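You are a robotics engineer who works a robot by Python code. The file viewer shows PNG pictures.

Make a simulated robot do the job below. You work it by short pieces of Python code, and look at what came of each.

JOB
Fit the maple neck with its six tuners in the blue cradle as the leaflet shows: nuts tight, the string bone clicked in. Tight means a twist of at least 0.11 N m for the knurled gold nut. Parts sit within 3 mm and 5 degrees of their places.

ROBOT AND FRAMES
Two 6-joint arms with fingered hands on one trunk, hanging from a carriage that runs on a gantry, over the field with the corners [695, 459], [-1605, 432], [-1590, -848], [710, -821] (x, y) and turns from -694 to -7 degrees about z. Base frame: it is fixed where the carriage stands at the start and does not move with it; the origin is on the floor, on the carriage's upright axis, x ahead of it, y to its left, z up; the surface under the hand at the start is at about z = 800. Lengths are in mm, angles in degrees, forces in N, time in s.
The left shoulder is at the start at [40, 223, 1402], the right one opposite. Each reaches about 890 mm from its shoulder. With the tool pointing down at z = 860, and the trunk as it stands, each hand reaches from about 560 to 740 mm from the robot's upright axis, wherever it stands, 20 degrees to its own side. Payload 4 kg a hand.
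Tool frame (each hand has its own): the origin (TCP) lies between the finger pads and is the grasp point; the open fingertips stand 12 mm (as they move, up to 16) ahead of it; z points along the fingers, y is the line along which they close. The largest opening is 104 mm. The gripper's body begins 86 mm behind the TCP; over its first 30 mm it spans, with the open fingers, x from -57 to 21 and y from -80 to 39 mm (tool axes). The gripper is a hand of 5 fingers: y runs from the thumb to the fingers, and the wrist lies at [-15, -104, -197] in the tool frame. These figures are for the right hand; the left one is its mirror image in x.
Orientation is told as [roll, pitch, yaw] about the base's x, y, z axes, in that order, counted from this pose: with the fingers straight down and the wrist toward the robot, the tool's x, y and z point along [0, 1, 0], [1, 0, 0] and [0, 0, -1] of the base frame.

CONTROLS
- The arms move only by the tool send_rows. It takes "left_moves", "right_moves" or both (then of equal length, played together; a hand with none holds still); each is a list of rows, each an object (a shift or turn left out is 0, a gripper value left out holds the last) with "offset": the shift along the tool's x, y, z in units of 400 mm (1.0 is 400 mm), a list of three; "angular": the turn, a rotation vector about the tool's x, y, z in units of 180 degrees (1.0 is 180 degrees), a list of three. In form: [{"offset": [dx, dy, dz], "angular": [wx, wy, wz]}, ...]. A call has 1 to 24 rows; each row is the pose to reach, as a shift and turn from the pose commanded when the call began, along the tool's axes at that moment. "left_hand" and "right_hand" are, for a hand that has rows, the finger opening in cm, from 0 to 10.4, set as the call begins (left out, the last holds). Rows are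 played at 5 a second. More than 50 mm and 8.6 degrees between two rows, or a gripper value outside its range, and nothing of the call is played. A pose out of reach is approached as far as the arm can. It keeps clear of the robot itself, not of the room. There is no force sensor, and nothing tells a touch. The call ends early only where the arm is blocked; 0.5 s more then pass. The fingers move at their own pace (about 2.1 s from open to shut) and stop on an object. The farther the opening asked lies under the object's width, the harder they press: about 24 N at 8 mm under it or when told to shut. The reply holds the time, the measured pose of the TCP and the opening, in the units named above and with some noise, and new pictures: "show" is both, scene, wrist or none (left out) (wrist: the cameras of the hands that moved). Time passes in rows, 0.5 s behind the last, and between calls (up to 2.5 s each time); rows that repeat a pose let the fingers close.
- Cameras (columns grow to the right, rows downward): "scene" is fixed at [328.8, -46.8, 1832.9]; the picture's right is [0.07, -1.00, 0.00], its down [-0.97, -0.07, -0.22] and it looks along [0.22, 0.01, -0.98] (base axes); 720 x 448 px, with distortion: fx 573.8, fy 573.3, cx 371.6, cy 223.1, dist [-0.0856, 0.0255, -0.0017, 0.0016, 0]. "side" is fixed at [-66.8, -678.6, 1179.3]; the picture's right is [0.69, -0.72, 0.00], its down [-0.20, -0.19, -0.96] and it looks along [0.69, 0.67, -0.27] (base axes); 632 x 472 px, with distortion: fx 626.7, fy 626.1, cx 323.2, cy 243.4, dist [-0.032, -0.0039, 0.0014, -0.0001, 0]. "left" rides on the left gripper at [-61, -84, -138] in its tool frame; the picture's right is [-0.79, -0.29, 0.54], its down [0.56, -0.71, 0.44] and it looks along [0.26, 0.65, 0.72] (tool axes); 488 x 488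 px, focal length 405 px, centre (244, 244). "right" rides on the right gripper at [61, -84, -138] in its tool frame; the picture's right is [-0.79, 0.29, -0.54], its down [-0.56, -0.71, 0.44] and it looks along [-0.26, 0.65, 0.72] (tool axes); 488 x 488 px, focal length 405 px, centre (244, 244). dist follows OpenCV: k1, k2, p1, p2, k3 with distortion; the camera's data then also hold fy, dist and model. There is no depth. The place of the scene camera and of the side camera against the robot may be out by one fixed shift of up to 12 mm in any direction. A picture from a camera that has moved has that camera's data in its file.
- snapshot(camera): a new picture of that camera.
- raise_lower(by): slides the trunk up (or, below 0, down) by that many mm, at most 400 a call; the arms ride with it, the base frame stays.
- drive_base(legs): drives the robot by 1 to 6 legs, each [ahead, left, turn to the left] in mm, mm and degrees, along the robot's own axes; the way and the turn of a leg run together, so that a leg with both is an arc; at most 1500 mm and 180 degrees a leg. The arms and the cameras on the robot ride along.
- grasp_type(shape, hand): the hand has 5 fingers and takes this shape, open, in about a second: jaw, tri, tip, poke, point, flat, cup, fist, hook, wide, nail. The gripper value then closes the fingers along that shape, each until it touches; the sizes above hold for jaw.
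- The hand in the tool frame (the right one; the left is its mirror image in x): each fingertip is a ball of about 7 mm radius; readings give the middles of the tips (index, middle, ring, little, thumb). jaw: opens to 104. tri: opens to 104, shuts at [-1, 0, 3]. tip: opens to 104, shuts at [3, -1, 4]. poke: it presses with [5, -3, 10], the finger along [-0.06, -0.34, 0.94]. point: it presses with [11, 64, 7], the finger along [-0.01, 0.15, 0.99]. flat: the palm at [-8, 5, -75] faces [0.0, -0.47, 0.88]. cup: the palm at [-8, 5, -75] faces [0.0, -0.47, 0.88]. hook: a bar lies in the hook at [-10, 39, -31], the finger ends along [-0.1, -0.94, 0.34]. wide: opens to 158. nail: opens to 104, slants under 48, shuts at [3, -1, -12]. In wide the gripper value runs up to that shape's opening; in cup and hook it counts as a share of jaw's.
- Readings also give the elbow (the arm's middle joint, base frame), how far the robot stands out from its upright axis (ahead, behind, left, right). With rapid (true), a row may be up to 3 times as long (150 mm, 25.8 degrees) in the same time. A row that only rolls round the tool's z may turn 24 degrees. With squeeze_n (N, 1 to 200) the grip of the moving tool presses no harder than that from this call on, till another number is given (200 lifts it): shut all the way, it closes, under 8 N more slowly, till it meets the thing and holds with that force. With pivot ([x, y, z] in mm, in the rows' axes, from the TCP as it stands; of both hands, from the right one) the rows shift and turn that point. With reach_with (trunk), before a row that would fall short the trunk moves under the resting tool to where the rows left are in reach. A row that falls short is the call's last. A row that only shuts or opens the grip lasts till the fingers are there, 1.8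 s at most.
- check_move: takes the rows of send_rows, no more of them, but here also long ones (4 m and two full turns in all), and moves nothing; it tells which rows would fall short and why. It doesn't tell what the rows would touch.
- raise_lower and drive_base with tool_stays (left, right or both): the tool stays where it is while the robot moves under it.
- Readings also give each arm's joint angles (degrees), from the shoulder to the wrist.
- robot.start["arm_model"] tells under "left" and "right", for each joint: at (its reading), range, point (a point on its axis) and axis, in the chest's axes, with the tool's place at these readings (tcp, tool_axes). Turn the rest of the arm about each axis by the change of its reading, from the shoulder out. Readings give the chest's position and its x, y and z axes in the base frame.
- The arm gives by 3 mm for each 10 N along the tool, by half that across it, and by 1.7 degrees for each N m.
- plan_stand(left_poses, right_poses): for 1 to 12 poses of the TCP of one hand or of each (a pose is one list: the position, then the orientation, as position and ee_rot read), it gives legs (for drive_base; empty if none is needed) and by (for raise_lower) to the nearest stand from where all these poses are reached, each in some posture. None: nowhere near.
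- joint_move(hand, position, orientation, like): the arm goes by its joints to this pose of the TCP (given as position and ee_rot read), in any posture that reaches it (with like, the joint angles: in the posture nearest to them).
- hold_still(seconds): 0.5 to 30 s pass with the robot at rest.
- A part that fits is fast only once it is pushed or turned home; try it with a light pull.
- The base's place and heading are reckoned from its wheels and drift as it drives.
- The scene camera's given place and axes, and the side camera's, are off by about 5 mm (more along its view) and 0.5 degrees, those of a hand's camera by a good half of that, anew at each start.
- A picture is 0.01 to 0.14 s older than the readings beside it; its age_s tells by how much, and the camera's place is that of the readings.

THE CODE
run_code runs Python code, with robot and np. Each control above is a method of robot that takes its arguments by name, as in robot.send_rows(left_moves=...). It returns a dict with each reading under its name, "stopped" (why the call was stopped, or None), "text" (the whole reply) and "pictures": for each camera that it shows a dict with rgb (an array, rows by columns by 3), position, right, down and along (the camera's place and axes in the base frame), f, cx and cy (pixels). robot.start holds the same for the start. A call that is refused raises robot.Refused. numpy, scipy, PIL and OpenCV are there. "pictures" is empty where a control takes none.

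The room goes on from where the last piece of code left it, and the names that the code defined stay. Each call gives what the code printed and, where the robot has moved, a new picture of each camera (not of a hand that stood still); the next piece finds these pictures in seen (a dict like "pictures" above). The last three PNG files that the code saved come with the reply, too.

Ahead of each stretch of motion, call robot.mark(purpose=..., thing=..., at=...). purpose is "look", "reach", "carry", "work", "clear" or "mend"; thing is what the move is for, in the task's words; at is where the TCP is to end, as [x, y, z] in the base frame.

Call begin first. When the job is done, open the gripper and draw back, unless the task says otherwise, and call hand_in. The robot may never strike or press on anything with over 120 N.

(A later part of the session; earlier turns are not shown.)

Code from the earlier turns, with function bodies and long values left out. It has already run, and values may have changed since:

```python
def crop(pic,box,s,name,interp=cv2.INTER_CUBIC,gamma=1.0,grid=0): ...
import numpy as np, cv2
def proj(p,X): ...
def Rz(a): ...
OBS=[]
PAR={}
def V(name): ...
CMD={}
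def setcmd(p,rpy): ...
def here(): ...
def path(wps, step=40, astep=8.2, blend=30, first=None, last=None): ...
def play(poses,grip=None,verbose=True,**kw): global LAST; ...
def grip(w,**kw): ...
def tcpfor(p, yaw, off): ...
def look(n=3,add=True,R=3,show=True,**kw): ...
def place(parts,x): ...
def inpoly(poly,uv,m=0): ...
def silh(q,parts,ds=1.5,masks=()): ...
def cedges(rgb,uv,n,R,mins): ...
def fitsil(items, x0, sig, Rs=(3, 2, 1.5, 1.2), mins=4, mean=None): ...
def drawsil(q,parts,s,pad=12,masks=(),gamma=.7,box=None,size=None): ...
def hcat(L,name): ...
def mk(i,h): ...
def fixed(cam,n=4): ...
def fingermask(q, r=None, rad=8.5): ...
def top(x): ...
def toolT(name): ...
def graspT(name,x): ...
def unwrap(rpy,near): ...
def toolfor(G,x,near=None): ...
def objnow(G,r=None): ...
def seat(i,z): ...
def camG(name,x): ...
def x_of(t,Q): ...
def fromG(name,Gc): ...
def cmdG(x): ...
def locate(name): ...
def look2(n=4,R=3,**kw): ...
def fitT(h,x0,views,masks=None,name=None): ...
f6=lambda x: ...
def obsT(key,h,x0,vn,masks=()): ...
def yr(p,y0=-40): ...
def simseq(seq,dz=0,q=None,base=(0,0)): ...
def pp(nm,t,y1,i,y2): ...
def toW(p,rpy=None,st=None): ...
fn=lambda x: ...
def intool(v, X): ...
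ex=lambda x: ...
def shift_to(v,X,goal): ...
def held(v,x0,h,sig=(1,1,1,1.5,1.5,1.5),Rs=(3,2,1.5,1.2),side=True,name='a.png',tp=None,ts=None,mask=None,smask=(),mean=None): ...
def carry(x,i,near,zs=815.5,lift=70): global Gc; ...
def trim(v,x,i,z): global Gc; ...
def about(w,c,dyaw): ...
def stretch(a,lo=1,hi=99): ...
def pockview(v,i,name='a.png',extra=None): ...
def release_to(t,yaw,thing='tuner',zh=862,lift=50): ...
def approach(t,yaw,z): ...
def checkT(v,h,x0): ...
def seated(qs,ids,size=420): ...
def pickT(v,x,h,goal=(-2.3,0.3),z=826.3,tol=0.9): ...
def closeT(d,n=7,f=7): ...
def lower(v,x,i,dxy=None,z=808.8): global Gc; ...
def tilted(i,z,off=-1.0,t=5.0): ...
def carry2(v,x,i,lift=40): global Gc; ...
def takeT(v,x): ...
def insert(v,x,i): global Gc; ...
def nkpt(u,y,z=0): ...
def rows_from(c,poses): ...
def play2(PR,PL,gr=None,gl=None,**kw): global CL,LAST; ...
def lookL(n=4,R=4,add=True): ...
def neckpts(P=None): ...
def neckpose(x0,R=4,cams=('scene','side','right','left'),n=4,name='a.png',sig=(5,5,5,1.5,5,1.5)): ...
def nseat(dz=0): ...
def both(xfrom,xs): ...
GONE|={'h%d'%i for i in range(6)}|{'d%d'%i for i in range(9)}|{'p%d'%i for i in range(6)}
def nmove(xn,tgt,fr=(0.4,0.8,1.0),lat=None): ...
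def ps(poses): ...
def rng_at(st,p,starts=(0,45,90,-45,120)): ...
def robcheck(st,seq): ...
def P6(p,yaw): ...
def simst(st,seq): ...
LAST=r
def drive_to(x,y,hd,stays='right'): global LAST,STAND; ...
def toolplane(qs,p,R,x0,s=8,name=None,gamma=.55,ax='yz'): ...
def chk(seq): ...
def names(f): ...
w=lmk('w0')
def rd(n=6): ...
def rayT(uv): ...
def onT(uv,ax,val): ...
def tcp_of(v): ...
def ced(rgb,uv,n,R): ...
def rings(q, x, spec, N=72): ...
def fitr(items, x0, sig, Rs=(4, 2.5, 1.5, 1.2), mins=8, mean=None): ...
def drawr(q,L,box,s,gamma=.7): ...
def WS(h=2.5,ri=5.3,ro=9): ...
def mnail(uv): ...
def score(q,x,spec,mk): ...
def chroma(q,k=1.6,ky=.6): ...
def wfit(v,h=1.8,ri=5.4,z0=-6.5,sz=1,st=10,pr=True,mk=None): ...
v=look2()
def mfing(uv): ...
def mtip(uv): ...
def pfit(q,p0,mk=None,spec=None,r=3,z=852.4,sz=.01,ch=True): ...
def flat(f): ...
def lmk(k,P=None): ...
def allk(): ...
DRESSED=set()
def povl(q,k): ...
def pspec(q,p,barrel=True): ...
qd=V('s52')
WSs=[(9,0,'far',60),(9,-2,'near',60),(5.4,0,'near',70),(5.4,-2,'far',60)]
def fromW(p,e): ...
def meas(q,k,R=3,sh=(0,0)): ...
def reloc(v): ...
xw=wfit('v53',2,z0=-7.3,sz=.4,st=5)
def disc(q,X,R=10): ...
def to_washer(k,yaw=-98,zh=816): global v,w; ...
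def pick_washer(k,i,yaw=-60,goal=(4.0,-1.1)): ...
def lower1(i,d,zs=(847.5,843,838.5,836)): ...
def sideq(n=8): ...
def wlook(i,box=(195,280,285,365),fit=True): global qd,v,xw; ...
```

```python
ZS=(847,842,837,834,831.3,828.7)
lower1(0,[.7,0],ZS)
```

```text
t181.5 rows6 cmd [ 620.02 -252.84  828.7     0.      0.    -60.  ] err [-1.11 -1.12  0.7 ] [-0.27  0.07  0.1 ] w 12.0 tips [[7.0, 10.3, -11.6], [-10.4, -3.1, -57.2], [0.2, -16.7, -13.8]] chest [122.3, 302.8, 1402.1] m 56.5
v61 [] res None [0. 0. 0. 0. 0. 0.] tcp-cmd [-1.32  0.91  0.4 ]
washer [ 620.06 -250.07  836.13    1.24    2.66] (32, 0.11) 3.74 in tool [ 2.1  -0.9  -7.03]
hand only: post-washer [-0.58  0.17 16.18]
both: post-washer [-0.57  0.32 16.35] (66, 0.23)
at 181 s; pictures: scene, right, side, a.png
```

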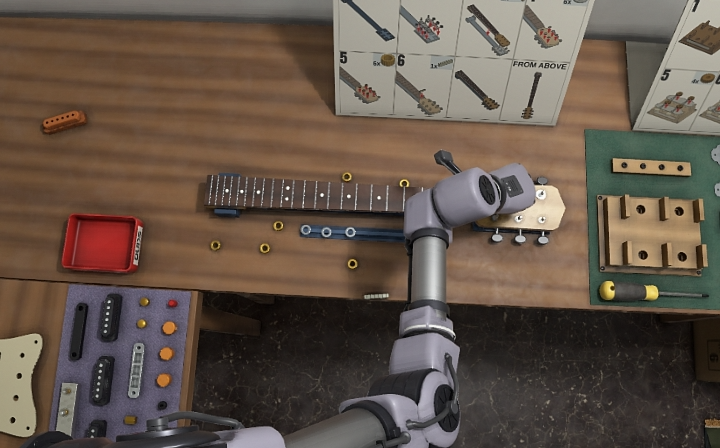

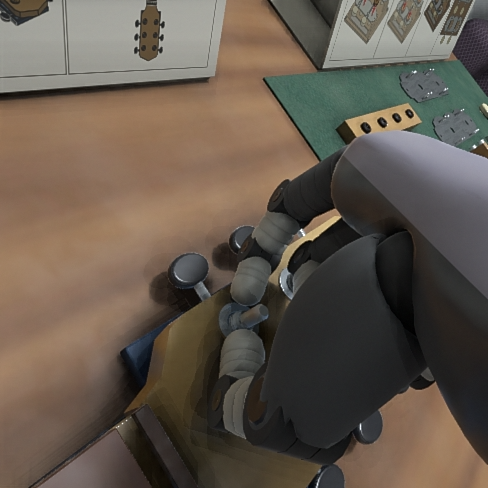

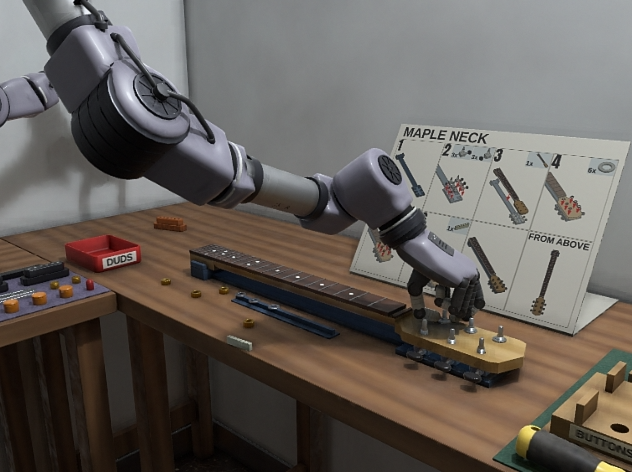

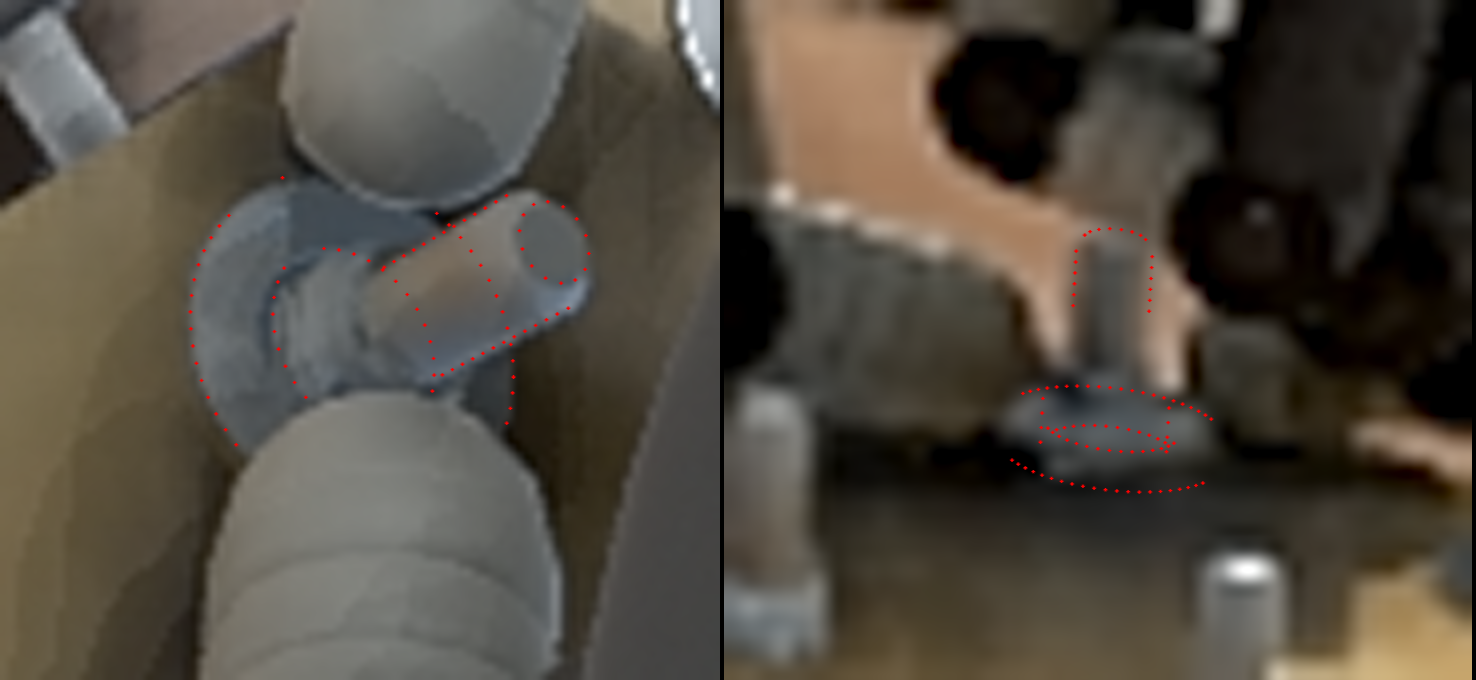

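```python
DRESSED.add('q0'); EH=np.array([-1.3,0.2])
w_=lmk('w3'); print(chk([np.r_[here()[:2],872,0,0,-60],np.r_[w_[:2]-[4,0],868,0,0,-98],np.r_[w_[:2]-[4,0],805,0,0,-98]]))
for k in (4,5):
    w_=lmk('w%d'%k)
    for yw in (-98,-90): print(k,yw,chk([np.r_[550,-60,868,0,0,-85],np.r_[w_[:2]-[4,40],850,0,0,yw],np.r_[w_[:2]-[4,0],828,0,0,yw],np.r_[w_[:2]-[4,0],803,0,0,yw]]))
to_washer(3)
```

```text
every row is in reach
4 -98 every row is in reach
4 -90 every row is in reach
5 -98 every row is in reach
5 -90 every row is in reach
t182.8 rows1 cmd [ 620.02 -252.84  828.7     0.      0.    -60.  ] err [-0.71 -1.02  0.9 ] [-0.27  0.07  0.1 ] w 24.7 tips [[8.3, 17.6, -12.4], [-9.5, -3.8, -47.9], [0.6, -19.7, -12.4]] chest [122.4, 302.8, 1402.1] m 58.3
t186.0 rows14 cmd [531.76   5.22 816.     0.     0.   -98.  ] err [-0.9  -1.24  0.3 ] [-0.06  0.31  0.1 ] w 24.5 tips [[8.3, 17.6, -12.4], [-9.5, -3.8, -47.9], [0.6, -19.7, -12.4]] chest [122.4, 302.8, 1402.1] m 13.9
v62 ['w3', 'e5', 'e6', 'e7', 'e8'] res 0.19 [-0.69  0.6  -0.17  0.01  0.06  0.01]
washer in tool [ 4.76 -1.22  3.41] tcp-cmd [-0.75 -0.01  0.15]
at 186 s; pictures: scene, right, side, a.png
```

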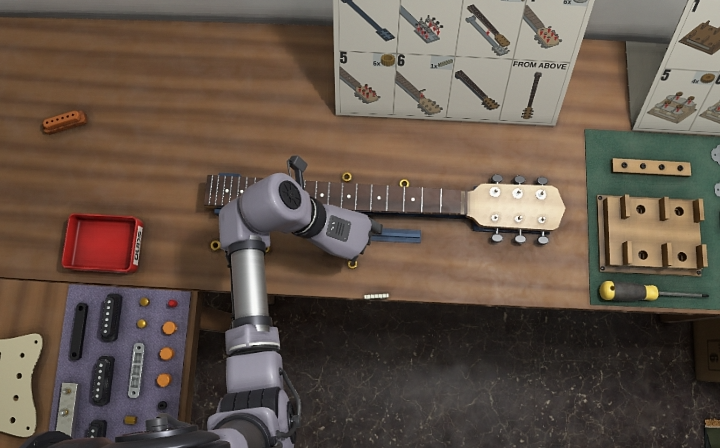

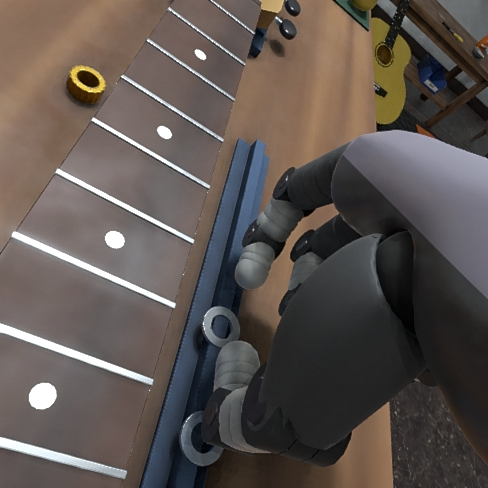

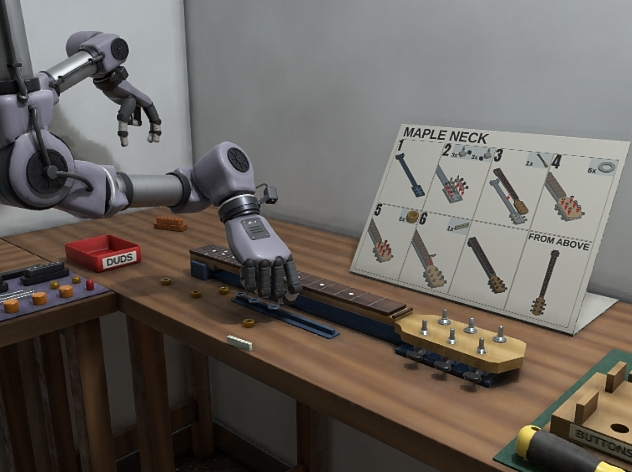

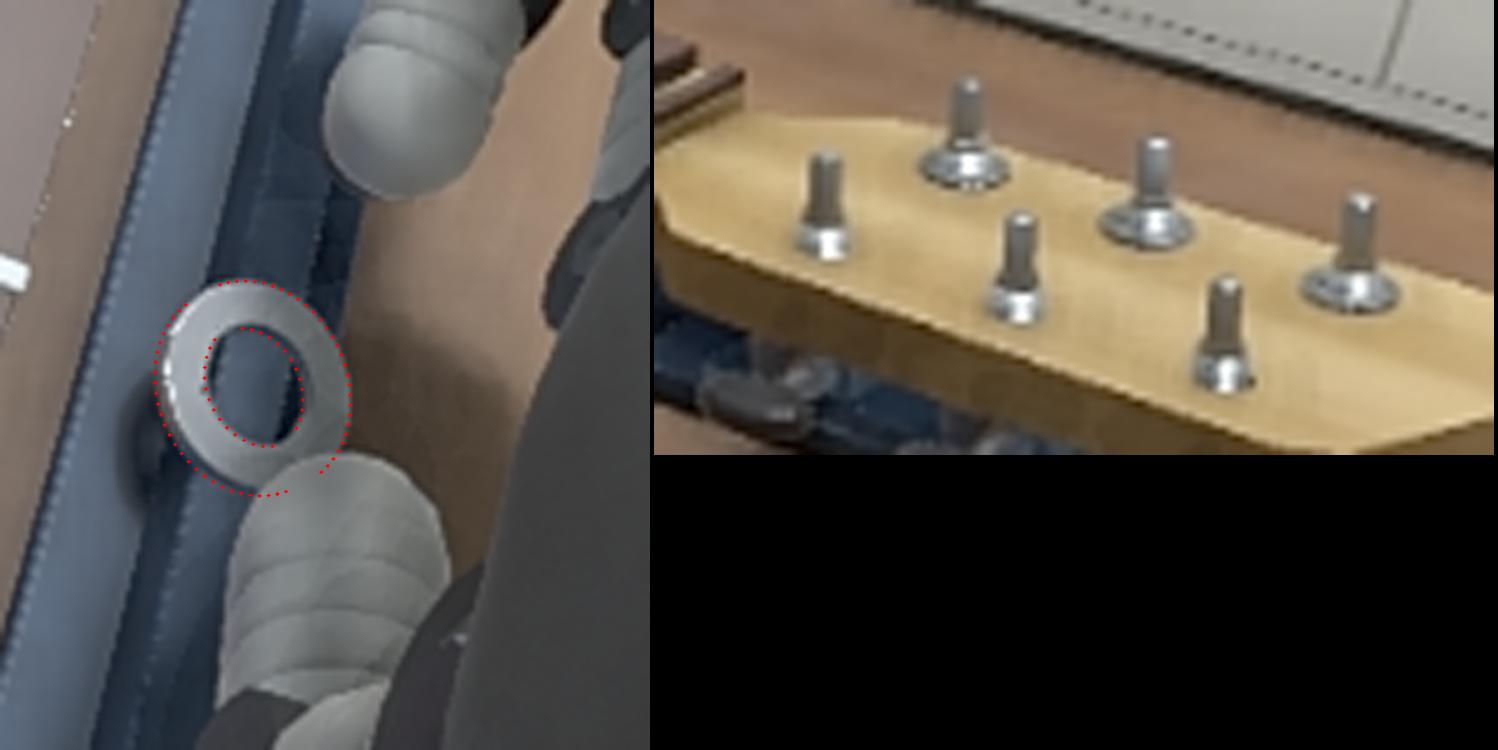

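```python
pick_washer(3,5,yaw=-69,goal=(4.2,-1.1))
```

```text
in tool [ 4.76 -1.22  3.41] shift [0.57 0.04 0.  ]
t187.1 rows3 cmd [532.34   5.27 803.2    0.     0.   -98.  ] err [-0.07  0.42  1.8 ] [-0.07  0.21  0.1 ] w 24.9 tips [[8.3, 17.6, -12.4], [-9.5, -3.8, -47.9], [0.4, -20.3, -12.5]] chest [122.4, 302.7, 1402.2] m 21.5
t187.8 rows1 cmd [532.34   5.27 803.2    0.     0.   -98.  ] err [ 0.13 -1.58  2.1 ] [-0.01 -0.1   0.  ] w 16.6 tips [[7.6, 11.8, -11.6], [-9.5, -3.8, -47.9], [-0.1, -14.9, -14.4]] chest [122.6, 302.5, 1402.1] m 22.6
t191.9 rows18 cmd [ 571.89 -336.38  850.      0.      0.    -69.  ] err [-1.12  0.1   0.7 ] [-0.13  0.06 -0.  ] w 11.2 tips [[7.3, 11.5, -11.8], [-10.1, -2.8, -56.5], [-0.1, -16.0, -12.9]] chest [122.5, 302.8, 1402.1] m 13.6
v63 ['q1', 'q2', 'q4'] res 0.54 [ 0.74  0.07  0.96  0.11 -0.06 -0.06] tcp-cmd [-0.55  0.94  0.37]
washer [ 572.7  -333.13  857.4     1.66   -0.43] (42, 0.13) 5.15 in tool [ 2.09 -1.68 -7.03]
hand only: post-washer [-0.35 -0.66 -5.09]
both: post-washer [-0.39 -0.56 -5.02] (81, 0.19)
at 192 s; pictures: scene, right, side, a.png
```

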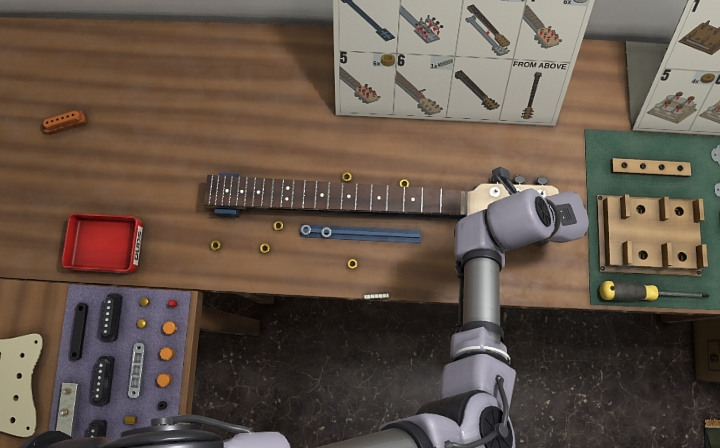

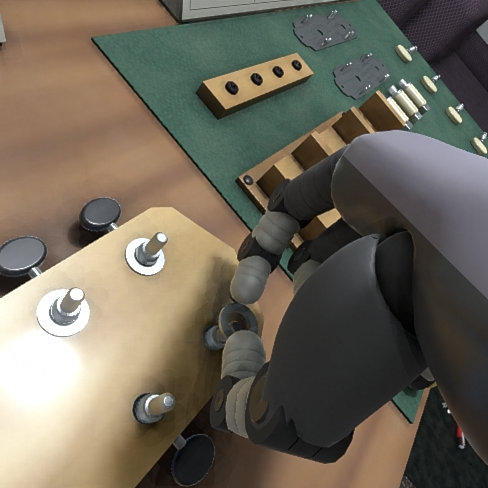

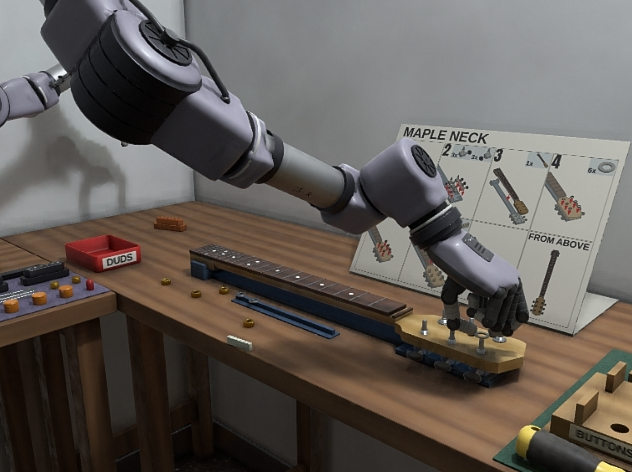

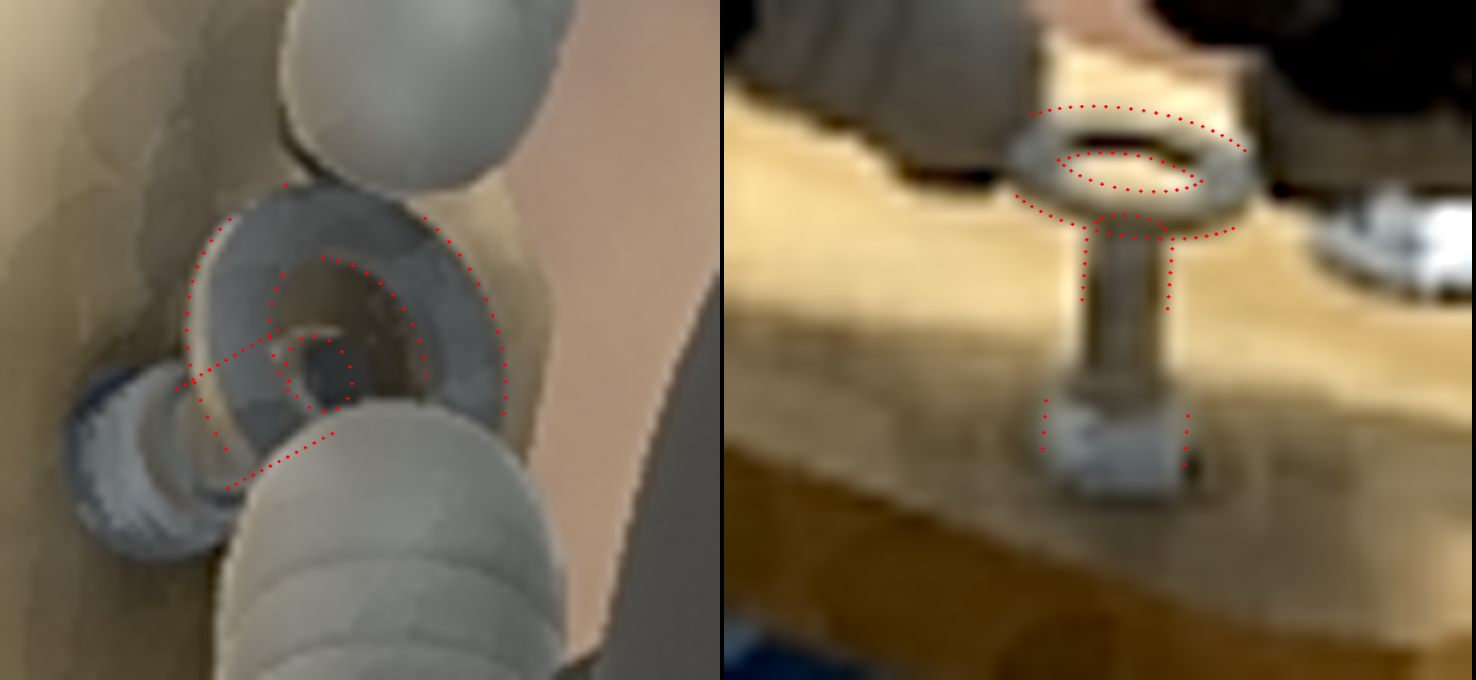

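```python
lower1(5,[-.4,-.6],ZS)
```

```text
t193.6 rows6 cmd [ 571.49 -336.98  828.7     0.      0.    -69.  ] err [-1.62 -1.2   1.3 ] [-0.13  0.06 -0.  ] w 10.5 tips [[7.0, 10.2, -11.3], [-10.1, -2.8, -56.5], [0.1, -15.0, -12.8]] chest [122.3, 302.7, 1402.1] m 54.2
v64 ['q1', 'q2'] res 0.06 [ 0.07 -0.77  0.32 -0.02 -0.01 -0.07] tcp-cmd [-1.6  -0.55  0.35]
washer [ 572.37 -335.61  836.05    2.21    1.69] (24, 0.22) 3.29 in tool [ 3.   -0.89 -7.  ]
hand only: post-washer [-0.02  1.83 16.26]
both: post-washer [-0.06  1.01 14.99] (68, 0.22)
at 194 s; pictures: scene, right, side, a.png
```

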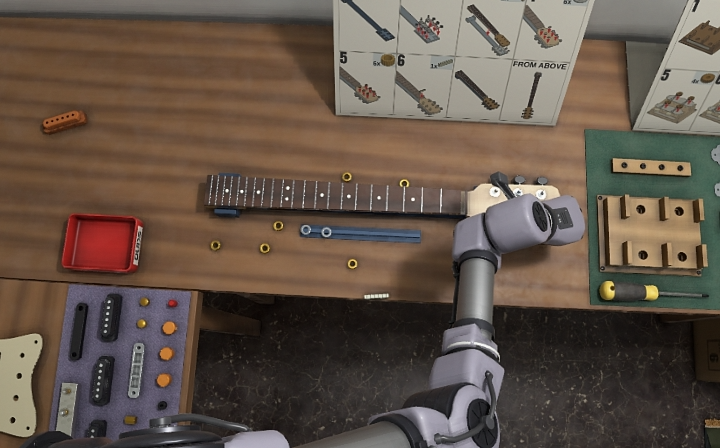

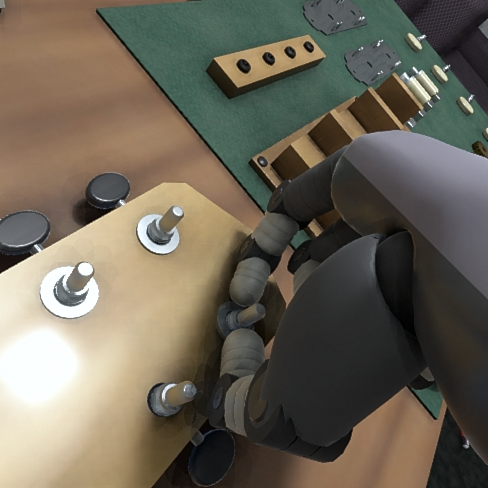

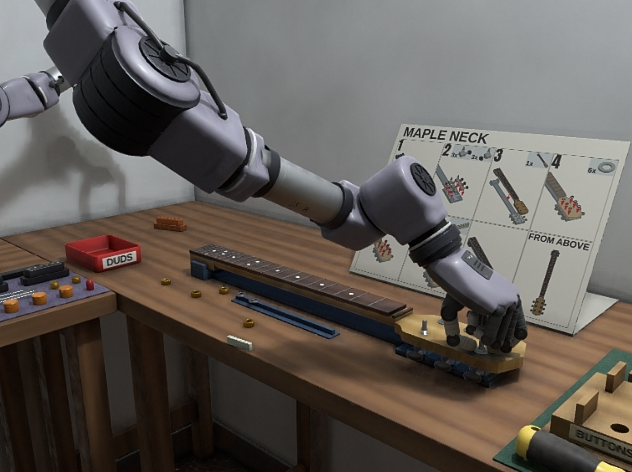

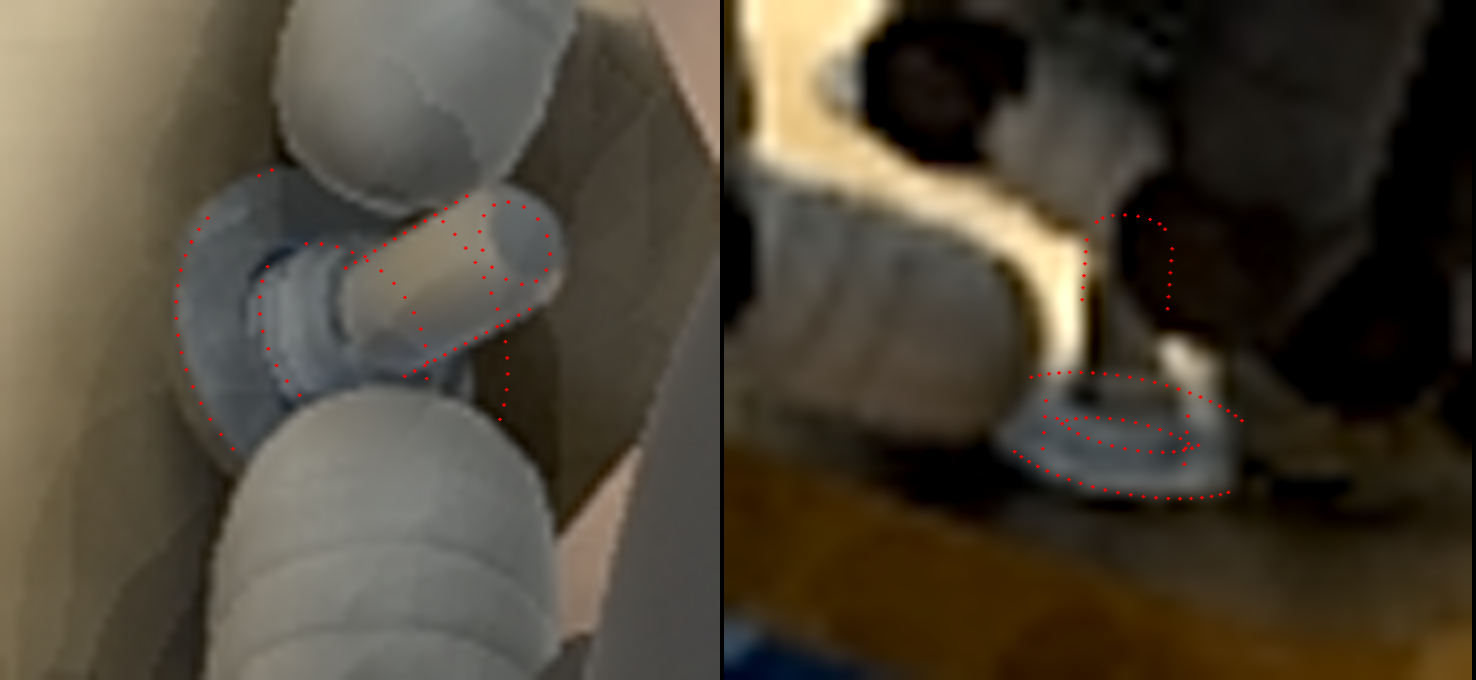

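```python
def to_washer(k,yaw=-98,zh=816):
    global v,w
    w=lmk('w%d'%k); p=tcpfor(w,yaw,np.array([3.6,-1.1,0.])); g=here()
    wp=[np.r_[g[:2],872,g[3:]],np.r_[p[:2]-[-3,110],868,0,0,yaw+8],np.r_[p[:2]-[0,25],846,0,0,yaw],np.r_[p[:2],828,0,0,yaw],np.r_[p[:2],zh,0,0,yaw]]
    P=list(path(wp,blend=20,first=10,last=8)); t=chk(P[:24]); print(len(P),t)
    if 'every row' not in t: return
    robot.mark(purpose='clear',thing='washer',at=[float(g[0]),float(g[1]),865])
    grip(2.4)
    robot.mark(purpose='reach',thing='washer',at=[float(p[0]),float(p[1]),zh])
    play(P)
    v=look2(); print('washer in tool',intool(v,w),'tcp-cmd',tcp_of(v)[0]-CMD['p'])
    a=drawr(V(v),[(np.r_[w,0,0,0],WS(2,5.4),None)],(170,250,300,400),5)
    qd=fixed('side',6); u=proj(qd,[596,-291,838])[0].astype(int); b=crop(qd,(u[0]-60,u[1]-35,u[0]+60,u[1]+30),7,None,gamma=.8); hcat([a,b],'a.png')
DRESSED.add('q5'); to_washer(4)
```

```text
16 every row is in reach
t194.9 rows1 cmd [ 571.49 -336.98  828.7     0.      0.    -69.  ] err [-1.32 -1.    1.3 ] [-0.13  0.06 -0.  ] w 23.6 tips [[7.9, 17.6, -11.0], [-10.8, -3.4, -47.7], [-0.1, -19.7, -12.7]] chest [122.4, 302.8, 1402.1] m 57.2
t198.5 rows16 cmd [529.37  48.16 816.     0.     0.   -98.  ] err [-1.63  0.13  1.1 ] [-0.09  0.11 -0.  ] w 23.8 tips [[7.9, 17.6, -11.0], [-10.8, -3.4, -47.7], [-0.1, -19.7, -12.7]] chest [122.4, 302.8, 1402.1] m 16.4
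v65 ['w4', 'e5', 'e6', 'e7', 'e8'] res 0.3 [ 0.45  0.31  0.24 -0.03  0.03 -0.02]
washer in tool [ 4.88 -0.89  3.03] tcp-cmd [-1.23  0.4  -0.25]
at 199 s; pictures: scene, right, side, a.png
```

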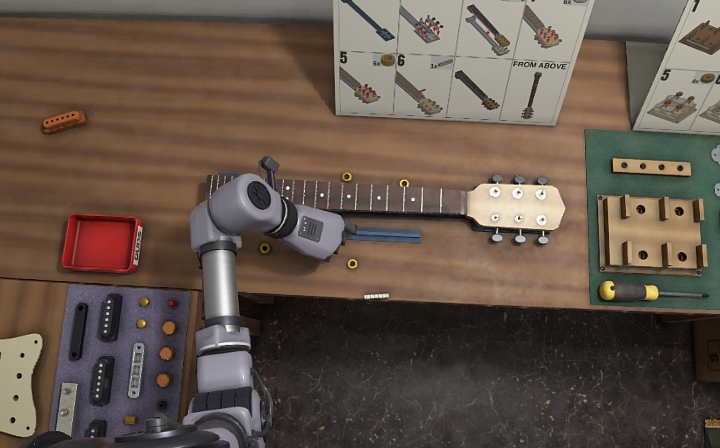

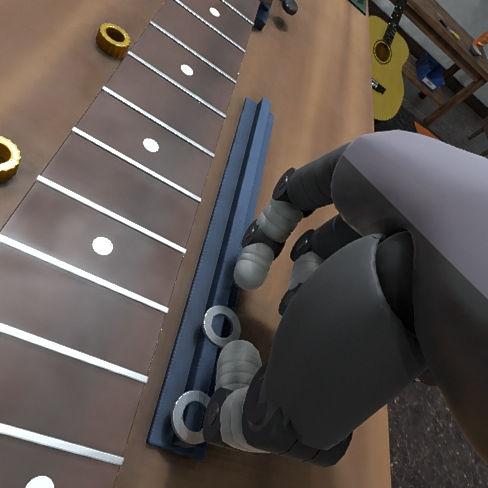

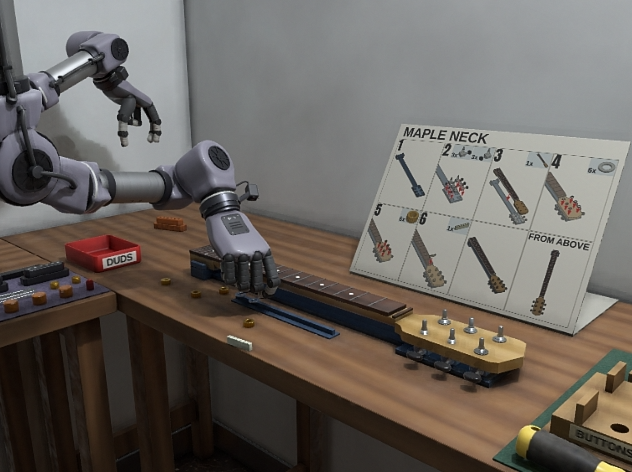

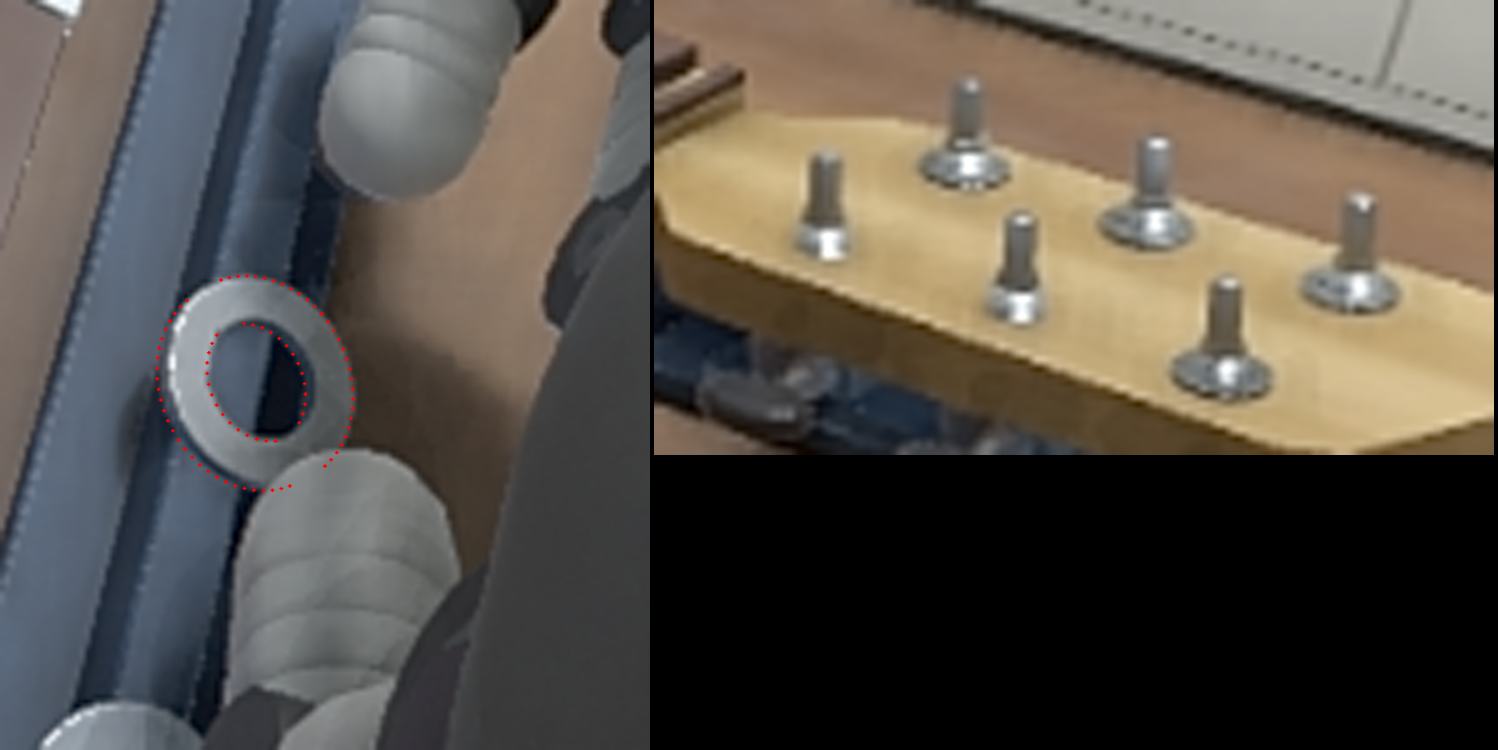

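```python
def pick_washer(k,i,yaw=-69,goal=(4.0,-1.1),zb=803.2):
    g=here()+shift_to(v,w,np.array(goal)); 
    p=tcpfor(lmk('q%d'%i),yaw,np.array([2.3,-1.7,0]))[:2]-EH
    P=[np.r_[g[:2],z,g[3:]] for z in (811,819,827)]
    keep=dict(CMD); setcmd(P[-1][:3],P[-1][3:])
    P+=list(path([np.r_[g[:2]-[0,15],846,g[3:]],np.r_[g[:2]-[-2,100],868,0,0,g[5]+8],np.r_[p,868,0,0,yaw],np.r_[p,850,0,0,yaw]],blend=18,first=12,last=6)); setcmd(keep['p'],keep['rpy'])
    t=chk(P[:24]); print(len(P),t)
    if 'every row' not in t: return
    robot.mark(purpose='reach',thing='washer',at=[float(g[0]),float(g[1]),804])
    play([np.r_[g[:2],z,g[3:]] for z in (810,805.5,zb)])
    grip(0,squeeze_n=5); GONE.add('w%d'%k)
    wd=LAST['right_gripper_width']
    if not 10.5<wd<18.5: print('odd width'); return
    robot.mark(purpose='carry',thing='washer',at=[float(p[0]),float(p[1]),850])
    play(P); wlook(i)
EH=np.array([-1.0,0.5]); pick_washer(4,4,goal=(3.6,-1.1))
```

```text
in tool [ 4.88 -0.89  3.03] shift [ 1.23 -0.39  0.  ]
17 every row is in reach
t199.4 rows3 cmd [530.6   47.77 803.2    0.     0.   -98.  ] err [-1.17 -0.38  2.2 ] [-0.2   0.03 -0.  ] w 24.3 tips [[7.7, 17.9, -11.7], [-10.8, -3.4, -47.7], [-0.1, -19.7, -12.7]] chest [122.5, 302.7, 1402.2] m 17.1
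t200.1 rows1 cmd [530.6   47.77 803.2    0.     0.   -98.  ] err [-1.07 -0.58  1.8 ] [-0.2   0.03 -0.  ] w 15.7 tips [[7.3, 11.4, -12.6], [-10.8, -3.4, -47.7], [-0.3, -15.6, -13.4]] chest [122.5, 302.7, 1402.1] m 17.2
t204.0 rows17 cmd [ 571.46 -295.21  850.      0.      0.    -69.  ] err [-2.32 -0.37  0.6 ] [-0.22  0.02  0.1 ] w 10.5 tips [[7.2, 10.3, -12.4], [-9.9, -2.2, -57.2], [0.8, -15.9, -13.5]] chest [122.5, 302.7, 1402.1] m 16.5
v66 ['q0', 'q1', 'q2', 'q3'] res 0.63 [ 0.03 -0.04 -0.26 -0.07  0.08 -0.03] tcp-cmd [-1.74  0.15  0.54]
washer [ 571.77 -291.14  857.5     0.05   -0.89] (39, 0.12) 5.31 in tool [ 3.3  -2.91 -6.98]
hand only: post-washer [ 0.23 -1.16 -5.19]
both: post-washer [ 0.37 -0.93 -4.79] (79, 0.17)
at 204 s; pictures: scene, right, side, a.png
```

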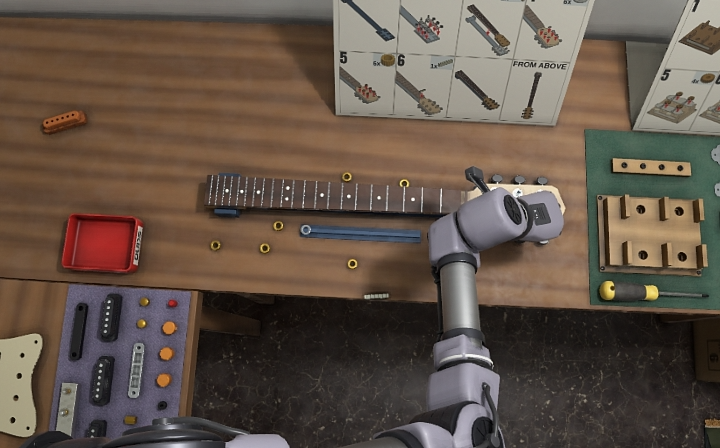

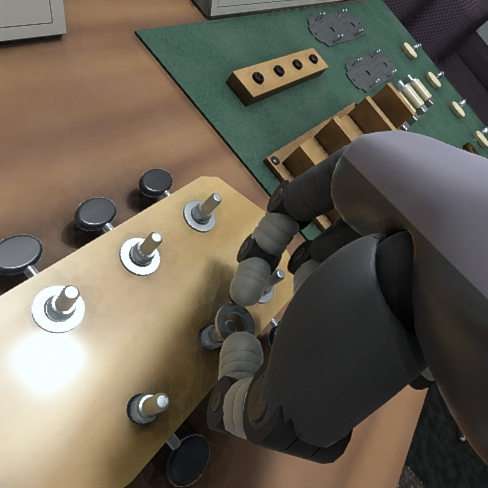

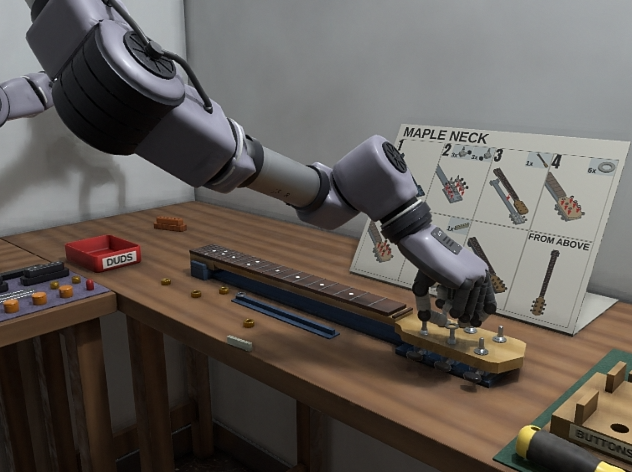

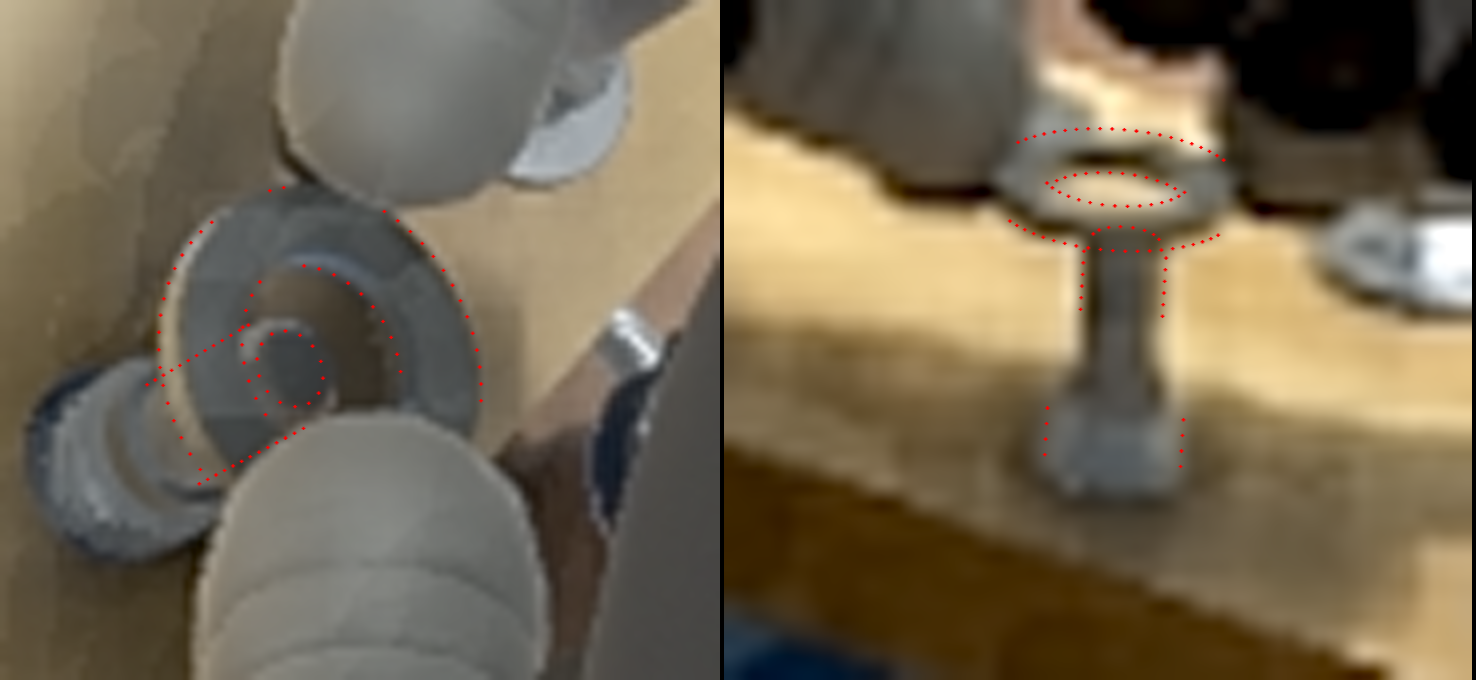

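```python
lower1(4,[.4,-.5],ZS)
```

```text
t205.4 rows6 cmd [ 571.86 -295.71  828.7     0.      0.    -69.  ] err [-2.72  0.23 -0.1 ] [-0.22  0.02  0.1 ] w 11.3 tips [[7.2, 10.9, -12.4], [-9.9, -2.2, -57.2], [0.1, -15.5, -13.6]] chest [122.4, 302.8, 1402.1] m 52.5
v67 ['q0', 'q1', 'q2', 'q3'] res 1.16 [ 0.14 -0.26  0.21 -0.    0.17  0.04] tcp-cmd [-2.01  0.53  0.47]
washer [ 572.07 -293.86  836.18    3.19    6.84] (37, 0.22) 3.94 in tool [ 2.52 -0.41 -7.02]
hand only: post-washer [-0.07  1.56 16.13]
both: post-washer [-0.11  2.02 16.7 ] (62, 0.22)
at 205 s; pictures: scene, right, side, a.png
```

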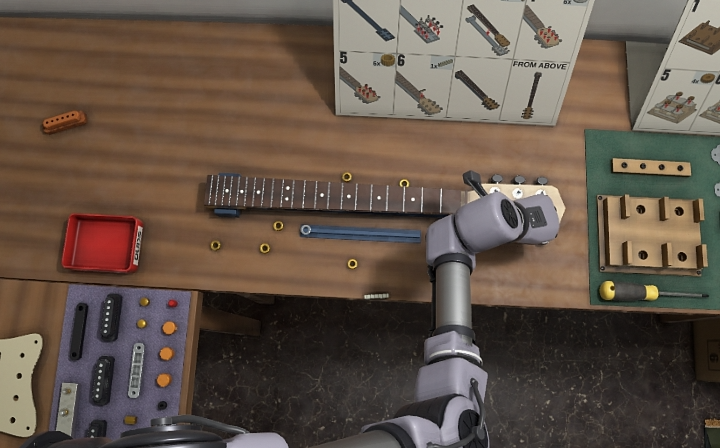

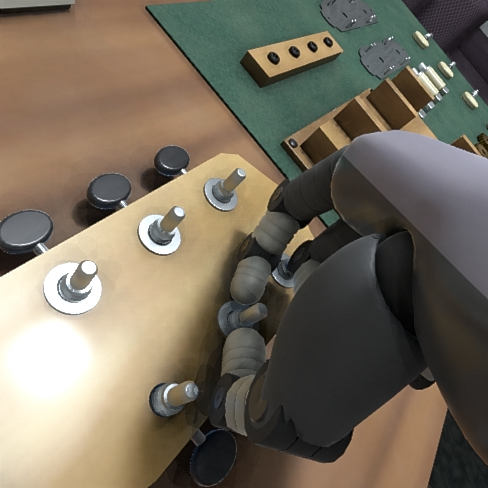

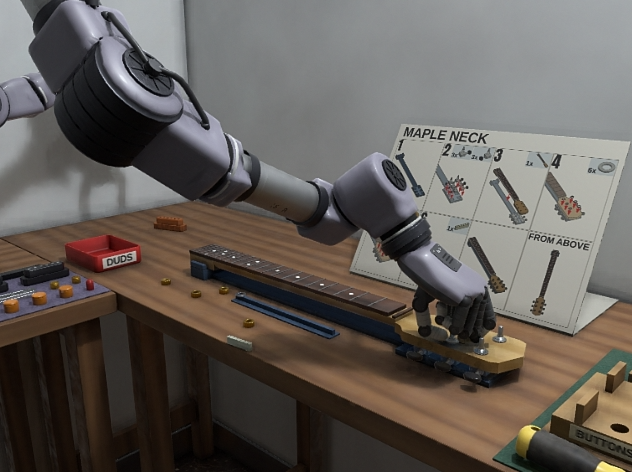

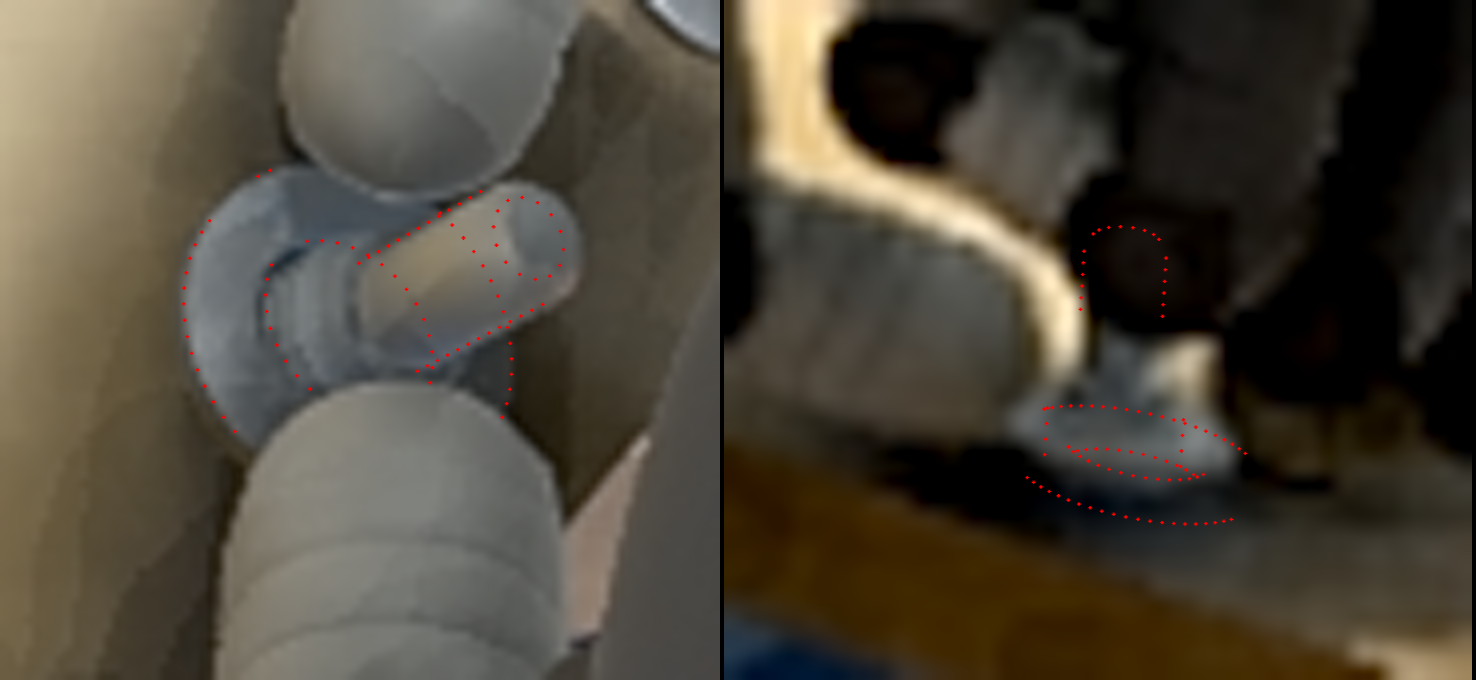

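```python
DRESSED.add('q4'); to_washer(5,yaw=-96)
```

```text
16 every row is in reach
t206.9 rows1 cmd [ 571.86 -295.71  828.7     0.      0.    -69.  ] err [-2.42  0.43  0.3 ] [-0.32 -0.01  0.1 ] w 23.6 tips [[7.6, 17.2, -11.7], [-9.6, -3.6, -47.2], [-0.6, -19.6, -13.0]] chest [122.4, 302.9, 1402.1] m 54.9
t210.6 rows16 cmd [531.71  85.77 816.     0.     0.   -96.  ] err [-2.7  -1.18  0.  ] [-0.21 -0.08  0.  ] w 23.9 tips [[7.6, 17.2, -11.7], [-10.3, -3.7, -47.2], [-0.6, -19.6, -13.0]] chest [122.4, 302.8, 1402.1] m 12.0
v68 ['w5', 'e3', 'e4', 'e5', 'e6', 'e7'] res 0.17 [ 0.26  1.21 -0.12  0.08  0.01 -0.02]
washer in tool [ 5.59 -1.82  2.52] tcp-cmd [-2.06 -0.48 -0.76]
at 211 s; pictures: scene, right, side, a.png
```

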